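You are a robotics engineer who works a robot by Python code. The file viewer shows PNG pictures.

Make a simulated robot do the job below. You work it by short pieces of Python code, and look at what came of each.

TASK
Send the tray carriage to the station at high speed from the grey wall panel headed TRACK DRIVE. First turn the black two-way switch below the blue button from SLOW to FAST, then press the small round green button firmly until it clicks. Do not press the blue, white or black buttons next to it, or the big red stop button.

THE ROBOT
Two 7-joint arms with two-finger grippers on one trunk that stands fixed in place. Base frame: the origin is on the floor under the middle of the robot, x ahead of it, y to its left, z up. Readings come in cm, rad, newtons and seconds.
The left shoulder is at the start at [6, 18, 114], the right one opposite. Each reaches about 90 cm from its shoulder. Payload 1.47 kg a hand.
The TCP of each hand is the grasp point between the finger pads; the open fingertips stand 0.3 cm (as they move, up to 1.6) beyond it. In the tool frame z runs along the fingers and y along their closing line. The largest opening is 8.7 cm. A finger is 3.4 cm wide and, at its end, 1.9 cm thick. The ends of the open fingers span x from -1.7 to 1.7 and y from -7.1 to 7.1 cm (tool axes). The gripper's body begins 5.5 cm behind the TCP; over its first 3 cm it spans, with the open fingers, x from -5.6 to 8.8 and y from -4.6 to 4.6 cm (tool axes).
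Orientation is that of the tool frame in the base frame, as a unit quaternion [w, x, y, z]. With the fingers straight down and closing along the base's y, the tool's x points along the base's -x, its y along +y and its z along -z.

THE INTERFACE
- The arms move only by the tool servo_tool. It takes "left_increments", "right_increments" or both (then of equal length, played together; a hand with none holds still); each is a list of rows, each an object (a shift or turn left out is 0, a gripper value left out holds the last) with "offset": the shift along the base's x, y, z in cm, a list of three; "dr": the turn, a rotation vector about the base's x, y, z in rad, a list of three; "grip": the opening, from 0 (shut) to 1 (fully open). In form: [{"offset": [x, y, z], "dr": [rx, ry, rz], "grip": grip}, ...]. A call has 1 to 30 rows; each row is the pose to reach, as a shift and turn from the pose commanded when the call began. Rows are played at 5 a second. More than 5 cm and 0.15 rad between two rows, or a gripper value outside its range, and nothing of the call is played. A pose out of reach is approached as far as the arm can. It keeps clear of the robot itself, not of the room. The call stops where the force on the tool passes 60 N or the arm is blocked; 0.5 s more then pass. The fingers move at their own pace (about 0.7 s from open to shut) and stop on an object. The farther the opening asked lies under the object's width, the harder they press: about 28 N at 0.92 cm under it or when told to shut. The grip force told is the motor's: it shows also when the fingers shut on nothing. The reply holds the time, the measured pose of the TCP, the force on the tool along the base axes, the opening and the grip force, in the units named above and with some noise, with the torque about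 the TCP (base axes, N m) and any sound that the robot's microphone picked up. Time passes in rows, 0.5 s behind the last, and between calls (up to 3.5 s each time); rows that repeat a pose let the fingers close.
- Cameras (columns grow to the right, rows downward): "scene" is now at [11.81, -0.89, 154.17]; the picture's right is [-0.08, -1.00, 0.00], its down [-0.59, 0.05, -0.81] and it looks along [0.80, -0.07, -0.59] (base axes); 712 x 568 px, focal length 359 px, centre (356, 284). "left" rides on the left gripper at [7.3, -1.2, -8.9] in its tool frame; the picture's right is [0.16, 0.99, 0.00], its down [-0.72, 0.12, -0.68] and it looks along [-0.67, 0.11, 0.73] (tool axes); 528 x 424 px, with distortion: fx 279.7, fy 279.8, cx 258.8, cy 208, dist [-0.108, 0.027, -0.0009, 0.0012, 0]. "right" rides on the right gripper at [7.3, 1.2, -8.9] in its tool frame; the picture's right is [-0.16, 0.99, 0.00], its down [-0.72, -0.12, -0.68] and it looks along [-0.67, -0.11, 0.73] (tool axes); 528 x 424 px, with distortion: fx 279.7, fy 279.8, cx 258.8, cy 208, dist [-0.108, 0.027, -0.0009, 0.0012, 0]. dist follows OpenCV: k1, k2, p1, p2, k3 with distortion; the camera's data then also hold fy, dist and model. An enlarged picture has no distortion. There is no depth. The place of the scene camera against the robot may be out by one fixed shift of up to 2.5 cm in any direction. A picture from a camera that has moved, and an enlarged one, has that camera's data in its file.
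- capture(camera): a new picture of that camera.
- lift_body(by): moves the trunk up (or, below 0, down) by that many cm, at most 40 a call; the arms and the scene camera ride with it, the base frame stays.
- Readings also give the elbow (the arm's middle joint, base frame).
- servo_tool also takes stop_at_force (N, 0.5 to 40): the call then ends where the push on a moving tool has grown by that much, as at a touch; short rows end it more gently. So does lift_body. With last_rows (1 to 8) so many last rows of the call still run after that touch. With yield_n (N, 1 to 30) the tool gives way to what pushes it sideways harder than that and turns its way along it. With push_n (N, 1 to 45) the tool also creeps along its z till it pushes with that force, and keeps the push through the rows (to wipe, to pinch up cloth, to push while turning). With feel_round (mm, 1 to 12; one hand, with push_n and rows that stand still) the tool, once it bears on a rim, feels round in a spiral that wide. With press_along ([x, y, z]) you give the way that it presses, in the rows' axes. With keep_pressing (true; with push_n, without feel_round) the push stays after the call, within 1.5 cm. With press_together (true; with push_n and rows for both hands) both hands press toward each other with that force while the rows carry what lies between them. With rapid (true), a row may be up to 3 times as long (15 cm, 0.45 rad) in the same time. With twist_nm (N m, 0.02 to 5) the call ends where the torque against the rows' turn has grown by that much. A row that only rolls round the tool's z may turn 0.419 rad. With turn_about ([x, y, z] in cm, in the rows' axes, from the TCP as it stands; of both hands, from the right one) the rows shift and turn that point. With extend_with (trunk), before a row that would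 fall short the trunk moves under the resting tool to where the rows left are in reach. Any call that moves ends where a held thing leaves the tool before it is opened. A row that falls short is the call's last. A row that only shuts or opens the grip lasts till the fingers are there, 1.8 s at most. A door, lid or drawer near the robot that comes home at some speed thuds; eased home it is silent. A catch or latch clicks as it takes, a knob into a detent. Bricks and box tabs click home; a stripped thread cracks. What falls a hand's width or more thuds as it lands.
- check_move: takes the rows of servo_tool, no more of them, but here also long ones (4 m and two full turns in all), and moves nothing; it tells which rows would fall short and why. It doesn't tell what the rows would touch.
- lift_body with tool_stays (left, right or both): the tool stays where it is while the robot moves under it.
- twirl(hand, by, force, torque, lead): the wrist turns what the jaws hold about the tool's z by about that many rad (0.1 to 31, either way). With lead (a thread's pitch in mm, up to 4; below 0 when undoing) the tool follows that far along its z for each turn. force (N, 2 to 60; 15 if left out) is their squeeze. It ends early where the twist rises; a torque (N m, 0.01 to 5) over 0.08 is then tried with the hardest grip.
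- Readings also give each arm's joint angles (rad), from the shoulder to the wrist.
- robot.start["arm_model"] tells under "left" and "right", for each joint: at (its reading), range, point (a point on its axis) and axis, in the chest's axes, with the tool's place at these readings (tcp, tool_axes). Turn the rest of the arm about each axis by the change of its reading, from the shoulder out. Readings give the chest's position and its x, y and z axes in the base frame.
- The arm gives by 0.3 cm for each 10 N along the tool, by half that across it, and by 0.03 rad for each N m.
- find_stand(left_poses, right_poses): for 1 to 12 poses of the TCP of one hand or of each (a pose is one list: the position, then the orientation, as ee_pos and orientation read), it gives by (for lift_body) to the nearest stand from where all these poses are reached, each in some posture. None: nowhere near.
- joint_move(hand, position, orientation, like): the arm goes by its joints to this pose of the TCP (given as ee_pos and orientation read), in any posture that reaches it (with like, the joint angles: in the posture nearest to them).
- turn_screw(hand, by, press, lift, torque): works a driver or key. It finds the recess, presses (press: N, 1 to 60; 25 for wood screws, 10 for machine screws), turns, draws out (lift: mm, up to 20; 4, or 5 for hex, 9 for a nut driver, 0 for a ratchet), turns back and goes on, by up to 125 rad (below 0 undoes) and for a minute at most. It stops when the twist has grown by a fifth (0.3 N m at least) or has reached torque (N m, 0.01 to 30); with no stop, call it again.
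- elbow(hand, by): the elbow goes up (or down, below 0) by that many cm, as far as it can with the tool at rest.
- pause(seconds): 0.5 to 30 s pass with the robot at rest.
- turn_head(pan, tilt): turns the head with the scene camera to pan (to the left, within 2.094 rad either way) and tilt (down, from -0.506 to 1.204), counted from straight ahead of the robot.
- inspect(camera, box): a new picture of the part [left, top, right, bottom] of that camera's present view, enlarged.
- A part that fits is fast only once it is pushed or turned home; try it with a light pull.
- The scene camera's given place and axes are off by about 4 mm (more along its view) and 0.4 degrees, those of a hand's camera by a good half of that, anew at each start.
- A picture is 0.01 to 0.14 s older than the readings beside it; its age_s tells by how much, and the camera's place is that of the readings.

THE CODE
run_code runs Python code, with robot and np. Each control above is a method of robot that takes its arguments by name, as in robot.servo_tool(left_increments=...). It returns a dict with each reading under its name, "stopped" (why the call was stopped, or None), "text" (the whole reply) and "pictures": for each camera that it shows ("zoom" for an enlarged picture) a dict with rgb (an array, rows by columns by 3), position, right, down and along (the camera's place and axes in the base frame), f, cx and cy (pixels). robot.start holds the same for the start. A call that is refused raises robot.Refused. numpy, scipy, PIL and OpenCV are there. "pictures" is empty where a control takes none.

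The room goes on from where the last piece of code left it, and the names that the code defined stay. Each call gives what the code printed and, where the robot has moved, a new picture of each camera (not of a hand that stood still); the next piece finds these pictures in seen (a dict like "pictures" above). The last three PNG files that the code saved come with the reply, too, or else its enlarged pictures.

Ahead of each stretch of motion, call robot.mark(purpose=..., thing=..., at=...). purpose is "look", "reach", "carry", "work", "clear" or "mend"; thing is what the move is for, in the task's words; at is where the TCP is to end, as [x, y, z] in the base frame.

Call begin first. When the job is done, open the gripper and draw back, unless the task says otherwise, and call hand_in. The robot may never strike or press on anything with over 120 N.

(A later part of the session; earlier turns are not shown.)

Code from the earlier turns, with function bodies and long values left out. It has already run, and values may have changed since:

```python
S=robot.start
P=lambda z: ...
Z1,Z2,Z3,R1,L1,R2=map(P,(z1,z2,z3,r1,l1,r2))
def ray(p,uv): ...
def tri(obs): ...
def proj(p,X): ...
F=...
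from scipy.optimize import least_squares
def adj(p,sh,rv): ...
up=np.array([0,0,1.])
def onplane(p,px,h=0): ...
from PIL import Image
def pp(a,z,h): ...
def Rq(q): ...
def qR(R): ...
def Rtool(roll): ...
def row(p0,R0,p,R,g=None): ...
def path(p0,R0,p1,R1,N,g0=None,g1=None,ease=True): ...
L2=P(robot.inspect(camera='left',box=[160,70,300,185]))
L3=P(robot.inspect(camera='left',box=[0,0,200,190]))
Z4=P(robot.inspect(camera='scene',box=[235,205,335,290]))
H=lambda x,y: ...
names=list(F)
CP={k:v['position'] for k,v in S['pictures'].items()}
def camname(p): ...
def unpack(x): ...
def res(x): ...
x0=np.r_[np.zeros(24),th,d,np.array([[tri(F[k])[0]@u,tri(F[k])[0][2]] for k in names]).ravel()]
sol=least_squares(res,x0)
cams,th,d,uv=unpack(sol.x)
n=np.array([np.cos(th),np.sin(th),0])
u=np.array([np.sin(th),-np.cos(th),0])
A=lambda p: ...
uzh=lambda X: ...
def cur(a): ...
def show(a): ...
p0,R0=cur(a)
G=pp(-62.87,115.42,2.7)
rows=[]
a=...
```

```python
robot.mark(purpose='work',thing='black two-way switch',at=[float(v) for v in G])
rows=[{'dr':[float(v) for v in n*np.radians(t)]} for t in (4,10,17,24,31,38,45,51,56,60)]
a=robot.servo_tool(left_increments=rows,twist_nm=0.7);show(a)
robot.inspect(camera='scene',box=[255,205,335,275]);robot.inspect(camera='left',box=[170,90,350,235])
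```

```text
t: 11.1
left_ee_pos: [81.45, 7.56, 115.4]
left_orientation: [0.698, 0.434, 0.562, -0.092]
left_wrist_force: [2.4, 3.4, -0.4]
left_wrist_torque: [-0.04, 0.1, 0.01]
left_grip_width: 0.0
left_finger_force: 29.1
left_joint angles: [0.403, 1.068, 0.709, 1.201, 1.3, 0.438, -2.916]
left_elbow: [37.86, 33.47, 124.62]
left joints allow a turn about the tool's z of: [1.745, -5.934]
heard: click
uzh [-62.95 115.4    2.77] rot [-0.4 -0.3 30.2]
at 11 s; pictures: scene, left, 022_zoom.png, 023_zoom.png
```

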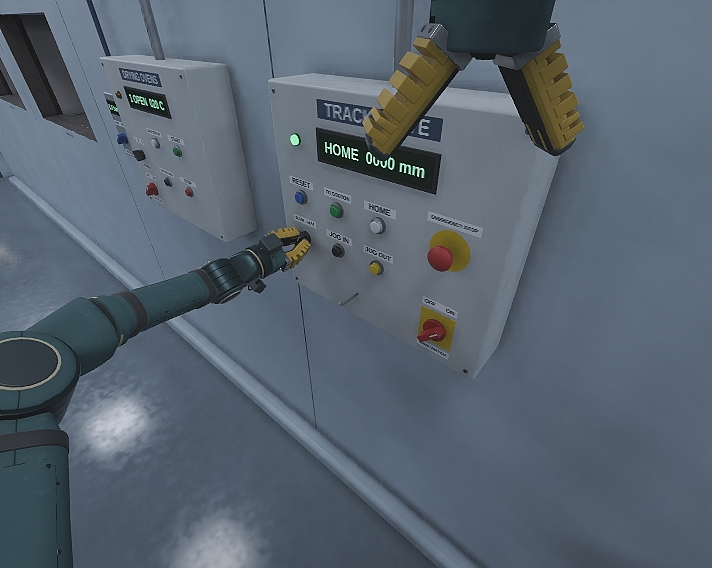

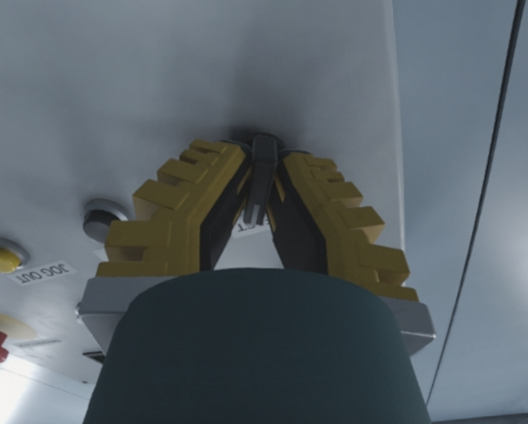

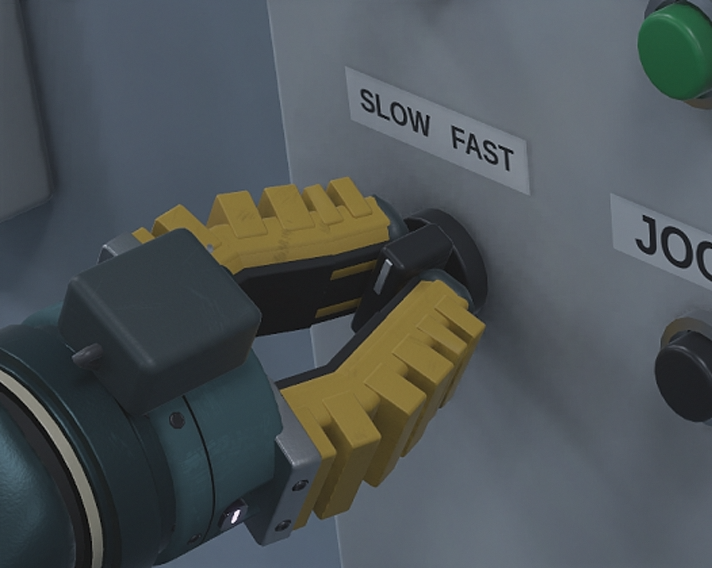

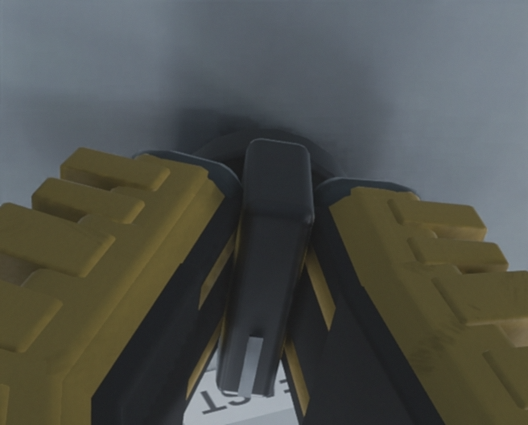

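```python
p0,R0=cur(a)
back=p0-n*3.2
B=pp(-52.91,125.0,4.6)
r1_=[{'grip':0.28},row(p0,R0,p0-n*0.6,R0,0.28),row(p0,R0,p0-n*1.8,R0,0.28),row(p0,R0,back,R0,0.28)]
def over(p0,R0,ps):
    rows=[];D=B-ps;dn=n*(D@n)
    for s,hh,g in ((0.06,-0.3,0.28),(0.2,-0.45,0.2),(0.4,-0.45,0.1),(0.62,-0.3,0),(0.82,0,0),(0.95,0.5,0),(1,1,0)):
        rows.append(row(p0,R0,ps+(D-dn)*s+dn*hh,Rtool(30),g))
    return rows
c=robot.check_move(left_increments=r1_+over(p0,R0,back)+[row(p0,R0,pp(-52.91,125.0,1.5),Rtool(30))])['text'];print(c)
if c.startswith('every row'):
    robot.mark(purpose='clear',thing='black two-way switch',at=[float(v) for v in back])
    a=robot.servo_tool(left_increments=r1_);show(a)
    if not a['stopped']:
        p0,R0=cur(a)
        robot.mark(purpose='reach',thing='small round green button',at=[float(v) for v in B])
        a=robot.servo_tool(left_increments=over(p0,R0,p0));show(a)
    Z5=P(robot.inspect(camera='scene',box=[275,180,375,260]));L5=P(robot.inspect(camera='left',box=[170,70,350,215]))
```

```text
every row is in reach
t: 13.2
left_ee_pos: [79.03, 9.59, 115.39]
left_orientation: [0.699, 0.433, 0.562, -0.092]
left_wrist_force: [0.1, -0.8, -0.8]
left_wrist_torque: [-0.01, 0.03, -0.01]
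left_grip_width: 2.56
left_finger_force: 4.8
left_joint angles: [0.499, 1.023, 0.766, 1.328, 1.347, 0.429, -3.005]
left_elbow: [35.77, 36.26, 124.93]
left joints allow a turn about the tool's z of: [0.0, -5.934]
uzh [-62.67 115.39   5.91] rot [-0.3 -0.2 30.1]
t: 14.9
left_ee_pos: [72.93, 1.86, 125.09]
left_orientation: [0.701, 0.431, 0.56, -0.092]
left_wrist_force: [-0.4, 0.1, -0.4]
left_wrist_torque: [-0.01, 0.01, 0.01]
left_grip_width: 0.02
left_finger_force: 18.8
left_joint angles: [0.634, 1.136, 1.358, 1.585, 0.855, -0.113, -2.742]
left_elbow: [35.25, 38.64, 121.81]
left joints allow a turn about the tool's z of: [2.793, -6.283]
uzh [-52.89 125.09   4.76] rot [ 0.  -0.  30.1]
at 15 s; pictures: scene, left, 028_zoom.png, 029_zoom.png
```

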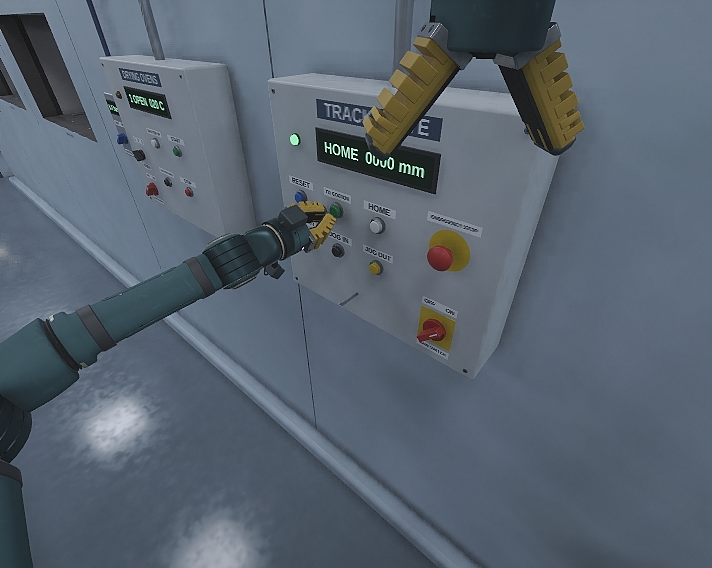

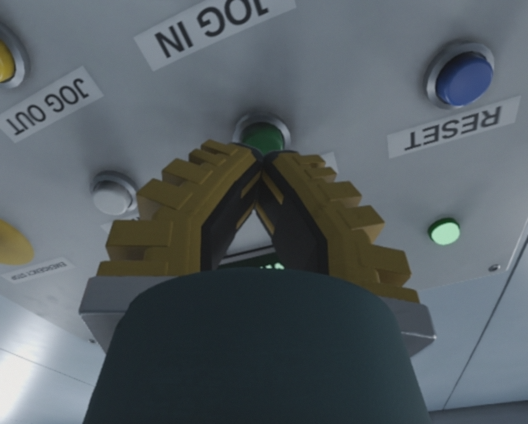

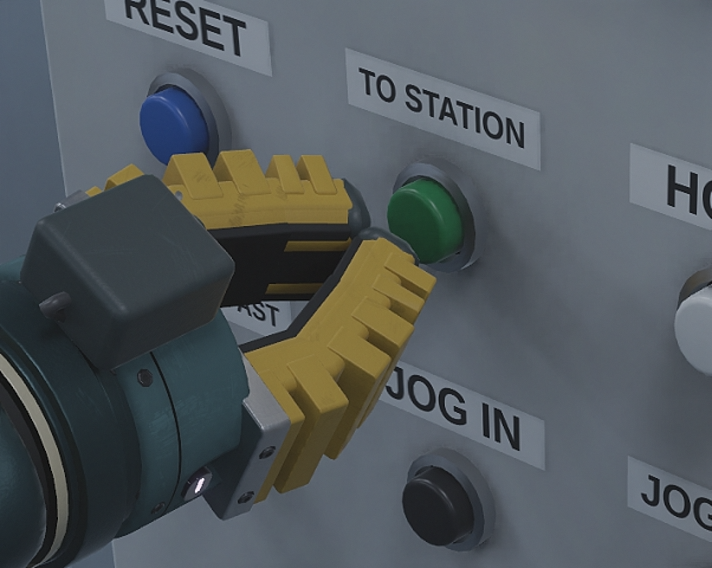

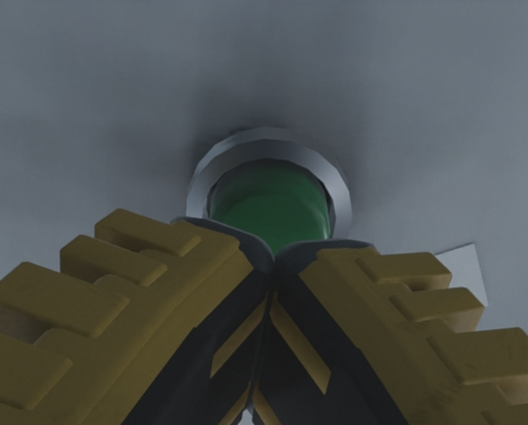

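```python
print(proj(L5,pp(-52.91,125.0,1.12)),proj(L5,pp(-52.91,125.0,0.5)),proj(L5,cur(a)[0]+n*(4.76-0.5)))
print(proj(S['pictures']['right'],pp(-62.87,115.42,2.8)))
robot.inspect(camera='right',box=[300,200,420,300]);robot.inspect(camera='scene',box=[275,215,335,265])
```

```text
[264.22838939 237.83003573] [264.07811964 220.37194948] [264.79713528 224.68436469]
[368.16260743 240.24499468]
at 15 s; pictures: 031_zoom.png, 032_zoom.png
```

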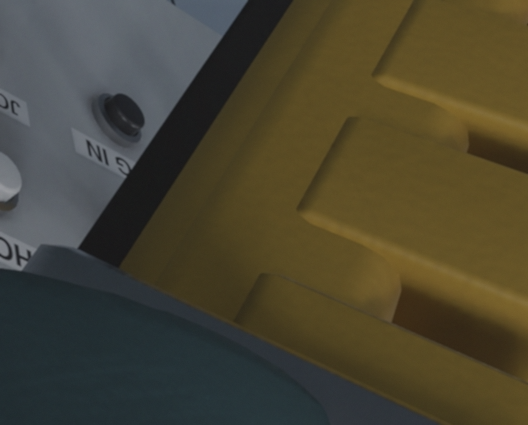

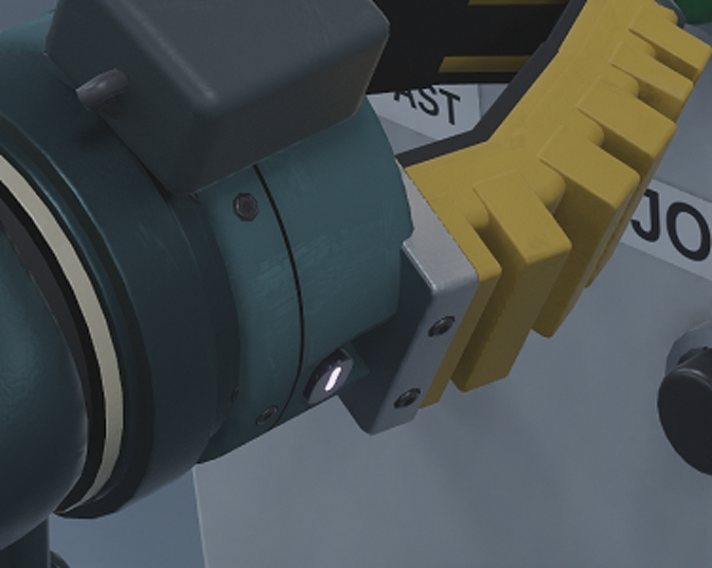

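```python
import glob
print(sorted(glob.glob('*.png')))
```

```text
['a.png', 'b.png', 'c.png', 'k.png']
at 15 s; pictures: none, as the robot has not moved
```

```python
p0,R0=cur(a);T=pp(-52.91,125.0,1.6)
robot.mark(purpose='work',thing='small round green button',at=[float(v) for v in T])
rows=[row(p0,R0,pp(-52.91,125.0,h),R0) for h in (4.35,3.85,3.4,3.05,2.8,2.6,2.4,2.2,2.05,1.9,1.75,1.6,1.45)]
a=robot.servo_tool(left_increments=rows,stop_at_force=18);show(a)
robot.inspect(camera='scene',box=[275,120,455,265]);robot.inspect(camera='left',box=[170,70,350,215])
```

```text
t: 18.2
left_ee_pos: [74.92, 0.21, 125.1]
left_orientation: [0.702, 0.431, 0.56, -0.091]
left_wrist_force: [-6.1, 4.4, 1.5]
left_wrist_torque: [0.01, -0.05, 0.0]
left_grip_width: 0.02
left_finger_force: 22.7
left_joint angles: [0.545, 1.126, 1.276, 1.487, 0.744, -0.066, -2.594]
left_elbow: [36.35, 36.38, 122.71]
left joints allow a turn about the tool's z of: [2.967, -6.283]
heard: click
stopped in row 13 (left hand): the force on the tool changed by as much as was asked; the commanded pose now lies on the row's line, as far along as the tool got
uzh [-53.13 125.1    2.19] rot [ 0.1  0.1 30.2]
at 18 s; pictures: scene, left, 034_zoom.png, 035_zoom.png
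```

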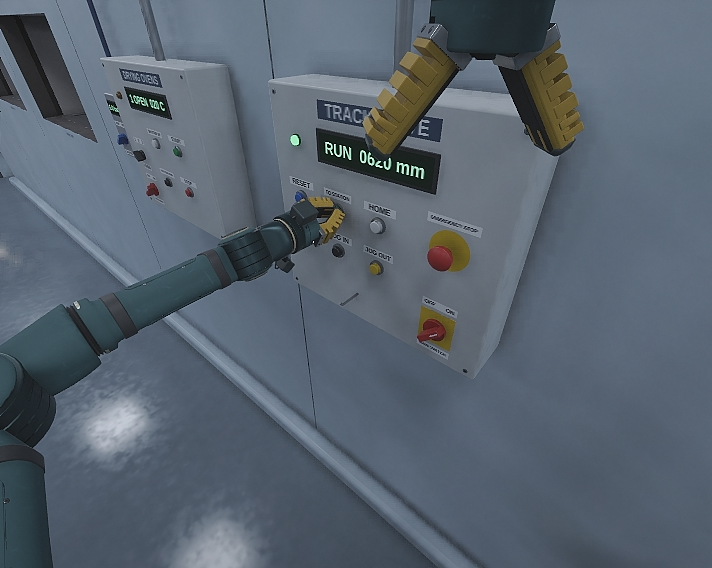

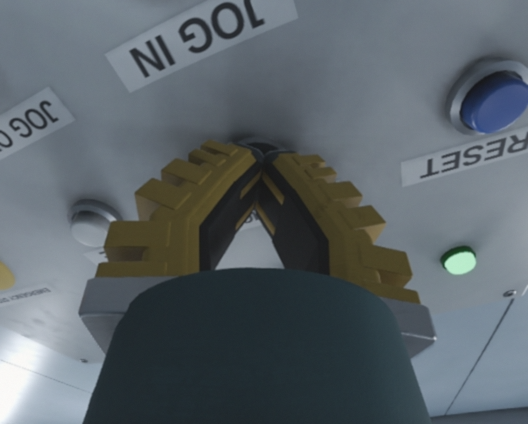

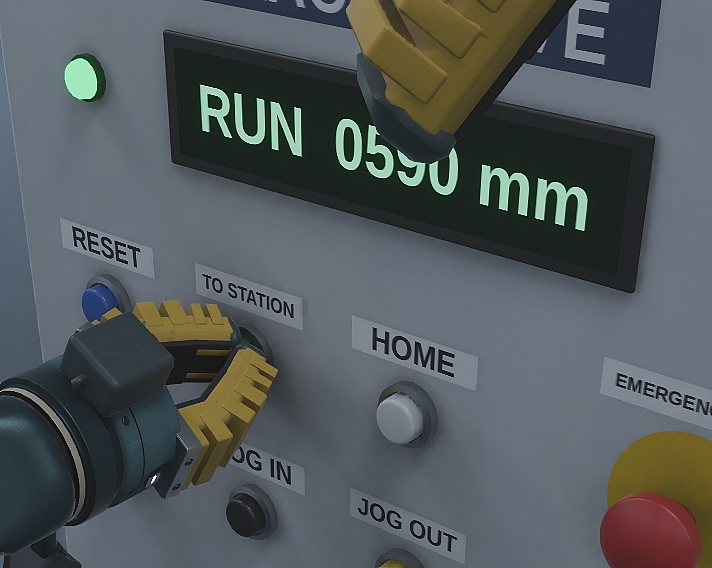

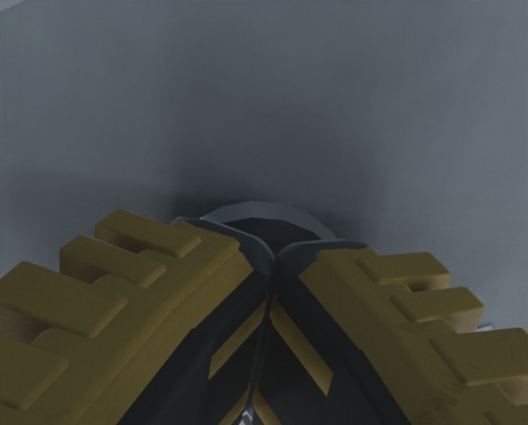

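```python
p0,R0=cur(a);E=p0-n*16
rows=[row(p0,R0,p0-n*s,Rtool(r),g) for s,r,g in ((0.8,30,0),(2.5,30,0),(5,27,0.2),(8,23,0.45),(11,18,0.7),(13.5,14,0.9),(15.2,11,1),(16,10,1))]
c=robot.check_move(left_increments=rows)['text'];print(c)
if c.startswith('every row'):
    robot.mark(purpose='clear',thing='small round green button',at=[float(v) for v in E])
    a=robot.servo_tool(left_increments=rows);show(a)
    robot.inspect(camera='scene',box=[270,115,480,285]);robot.inspect(camera='scene',box=[280,205,340,265])
```

```text
every row is in reach
t: 23.9
left_ee_pos: [63.88, 11.25, 124.94]
left_orientation: [0.674, 0.326, 0.628, -0.214]
left_wrist_force: [-0.2, -0.3, 1.0]
left_wrist_torque: [0.0, 0.0, 0.0]
left_grip_width: 8.73
left_finger_force: 0.0
left_joint angles: [1.028, 1.038, 1.522, 1.929, 0.855, -0.08, -2.34]
left_elbow: [25.7, 47.76, 122.7]
left joints allow a turn about the tool's z of: [3.142, -6.283]
uzh [-53.13 124.94  17.8 ] rot [-0.  -0.   9.8]
at 24 s; pictures: scene, left, 039_zoom.png, 040_zoom.png
```

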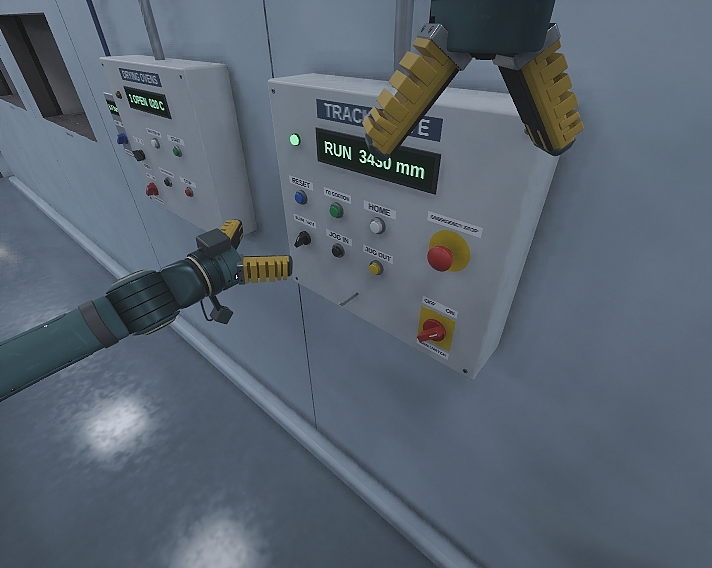

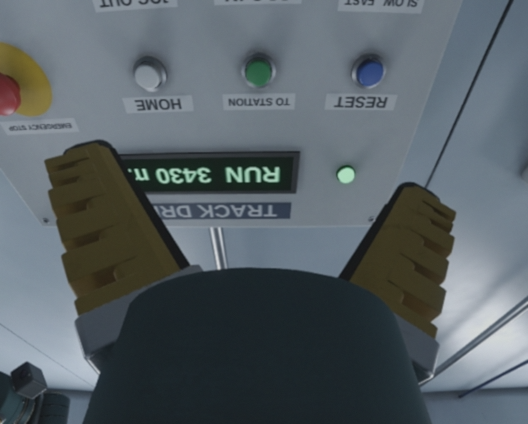

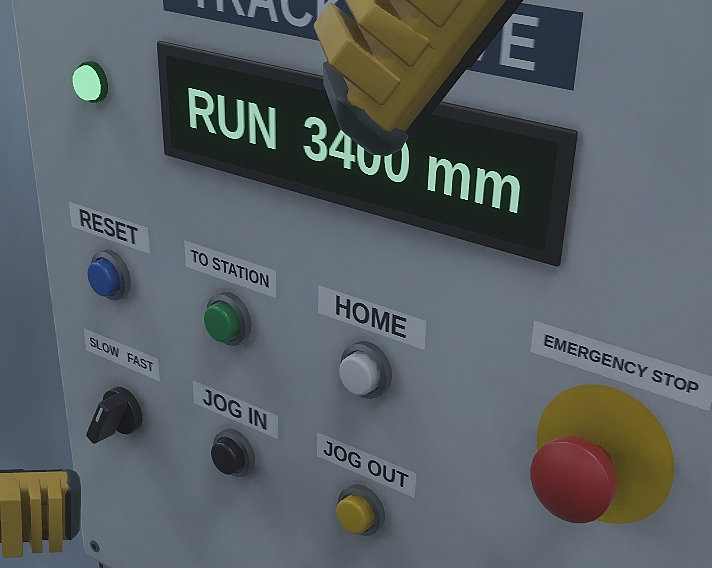

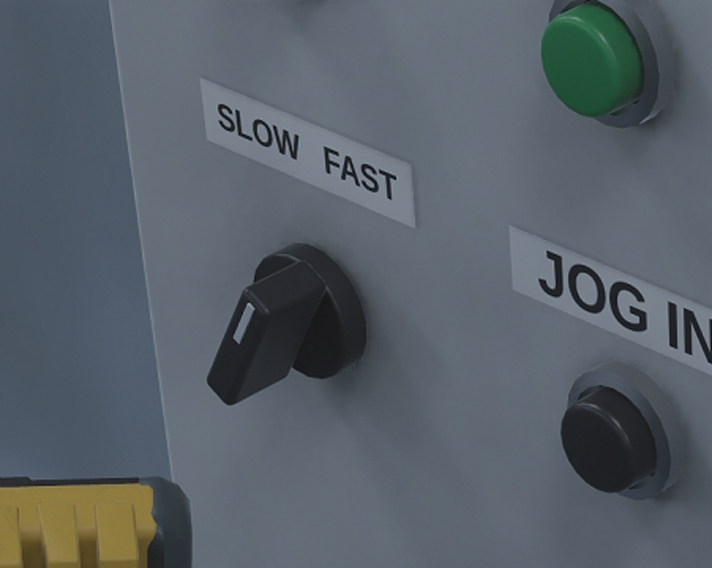

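```python
b=robot.pause(seconds=2);print(b['t'],b.get('heard'))
robot.inspect(camera='scene',box=[270,115,480,285]);robot.inspect(camera='left',box=[90,40,400,230])
```

```text
28.8 None
at 29 s; pictures: scene, 043_zoom.png, 044_zoom.png
```

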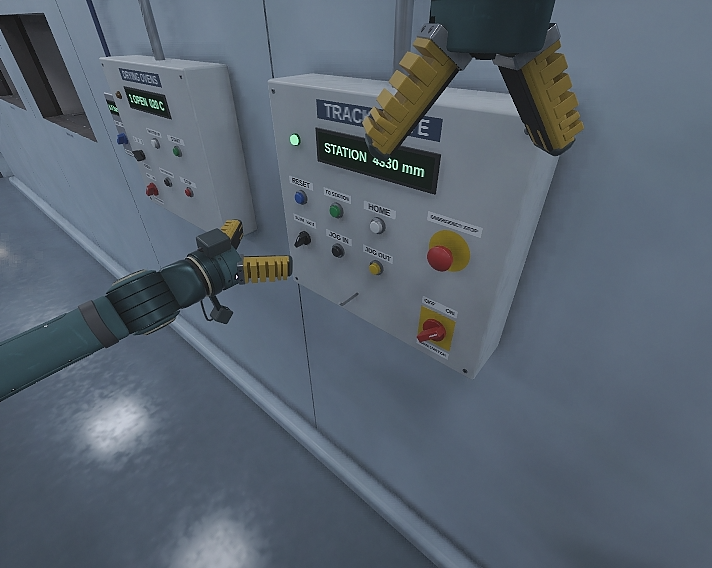

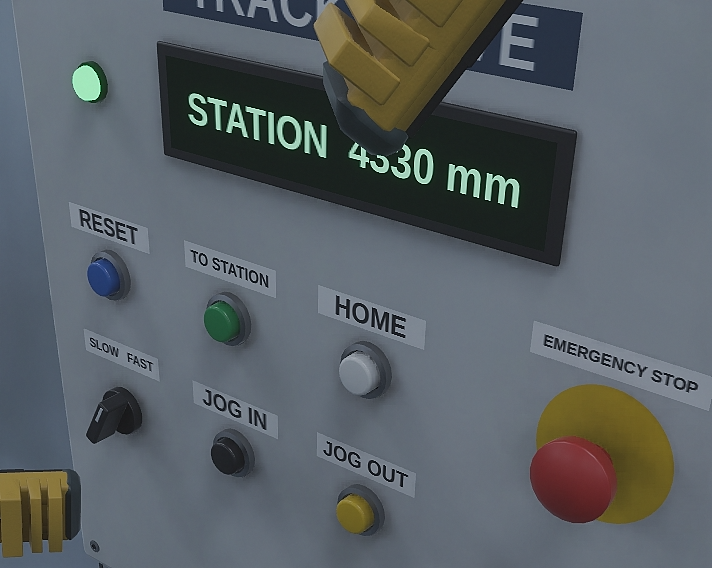

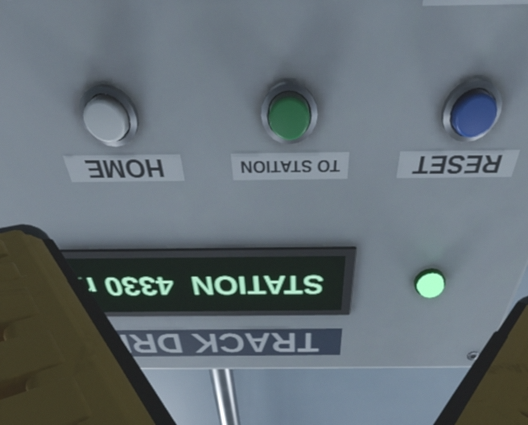

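Request:
hand_in()

```text
Handed in.
```

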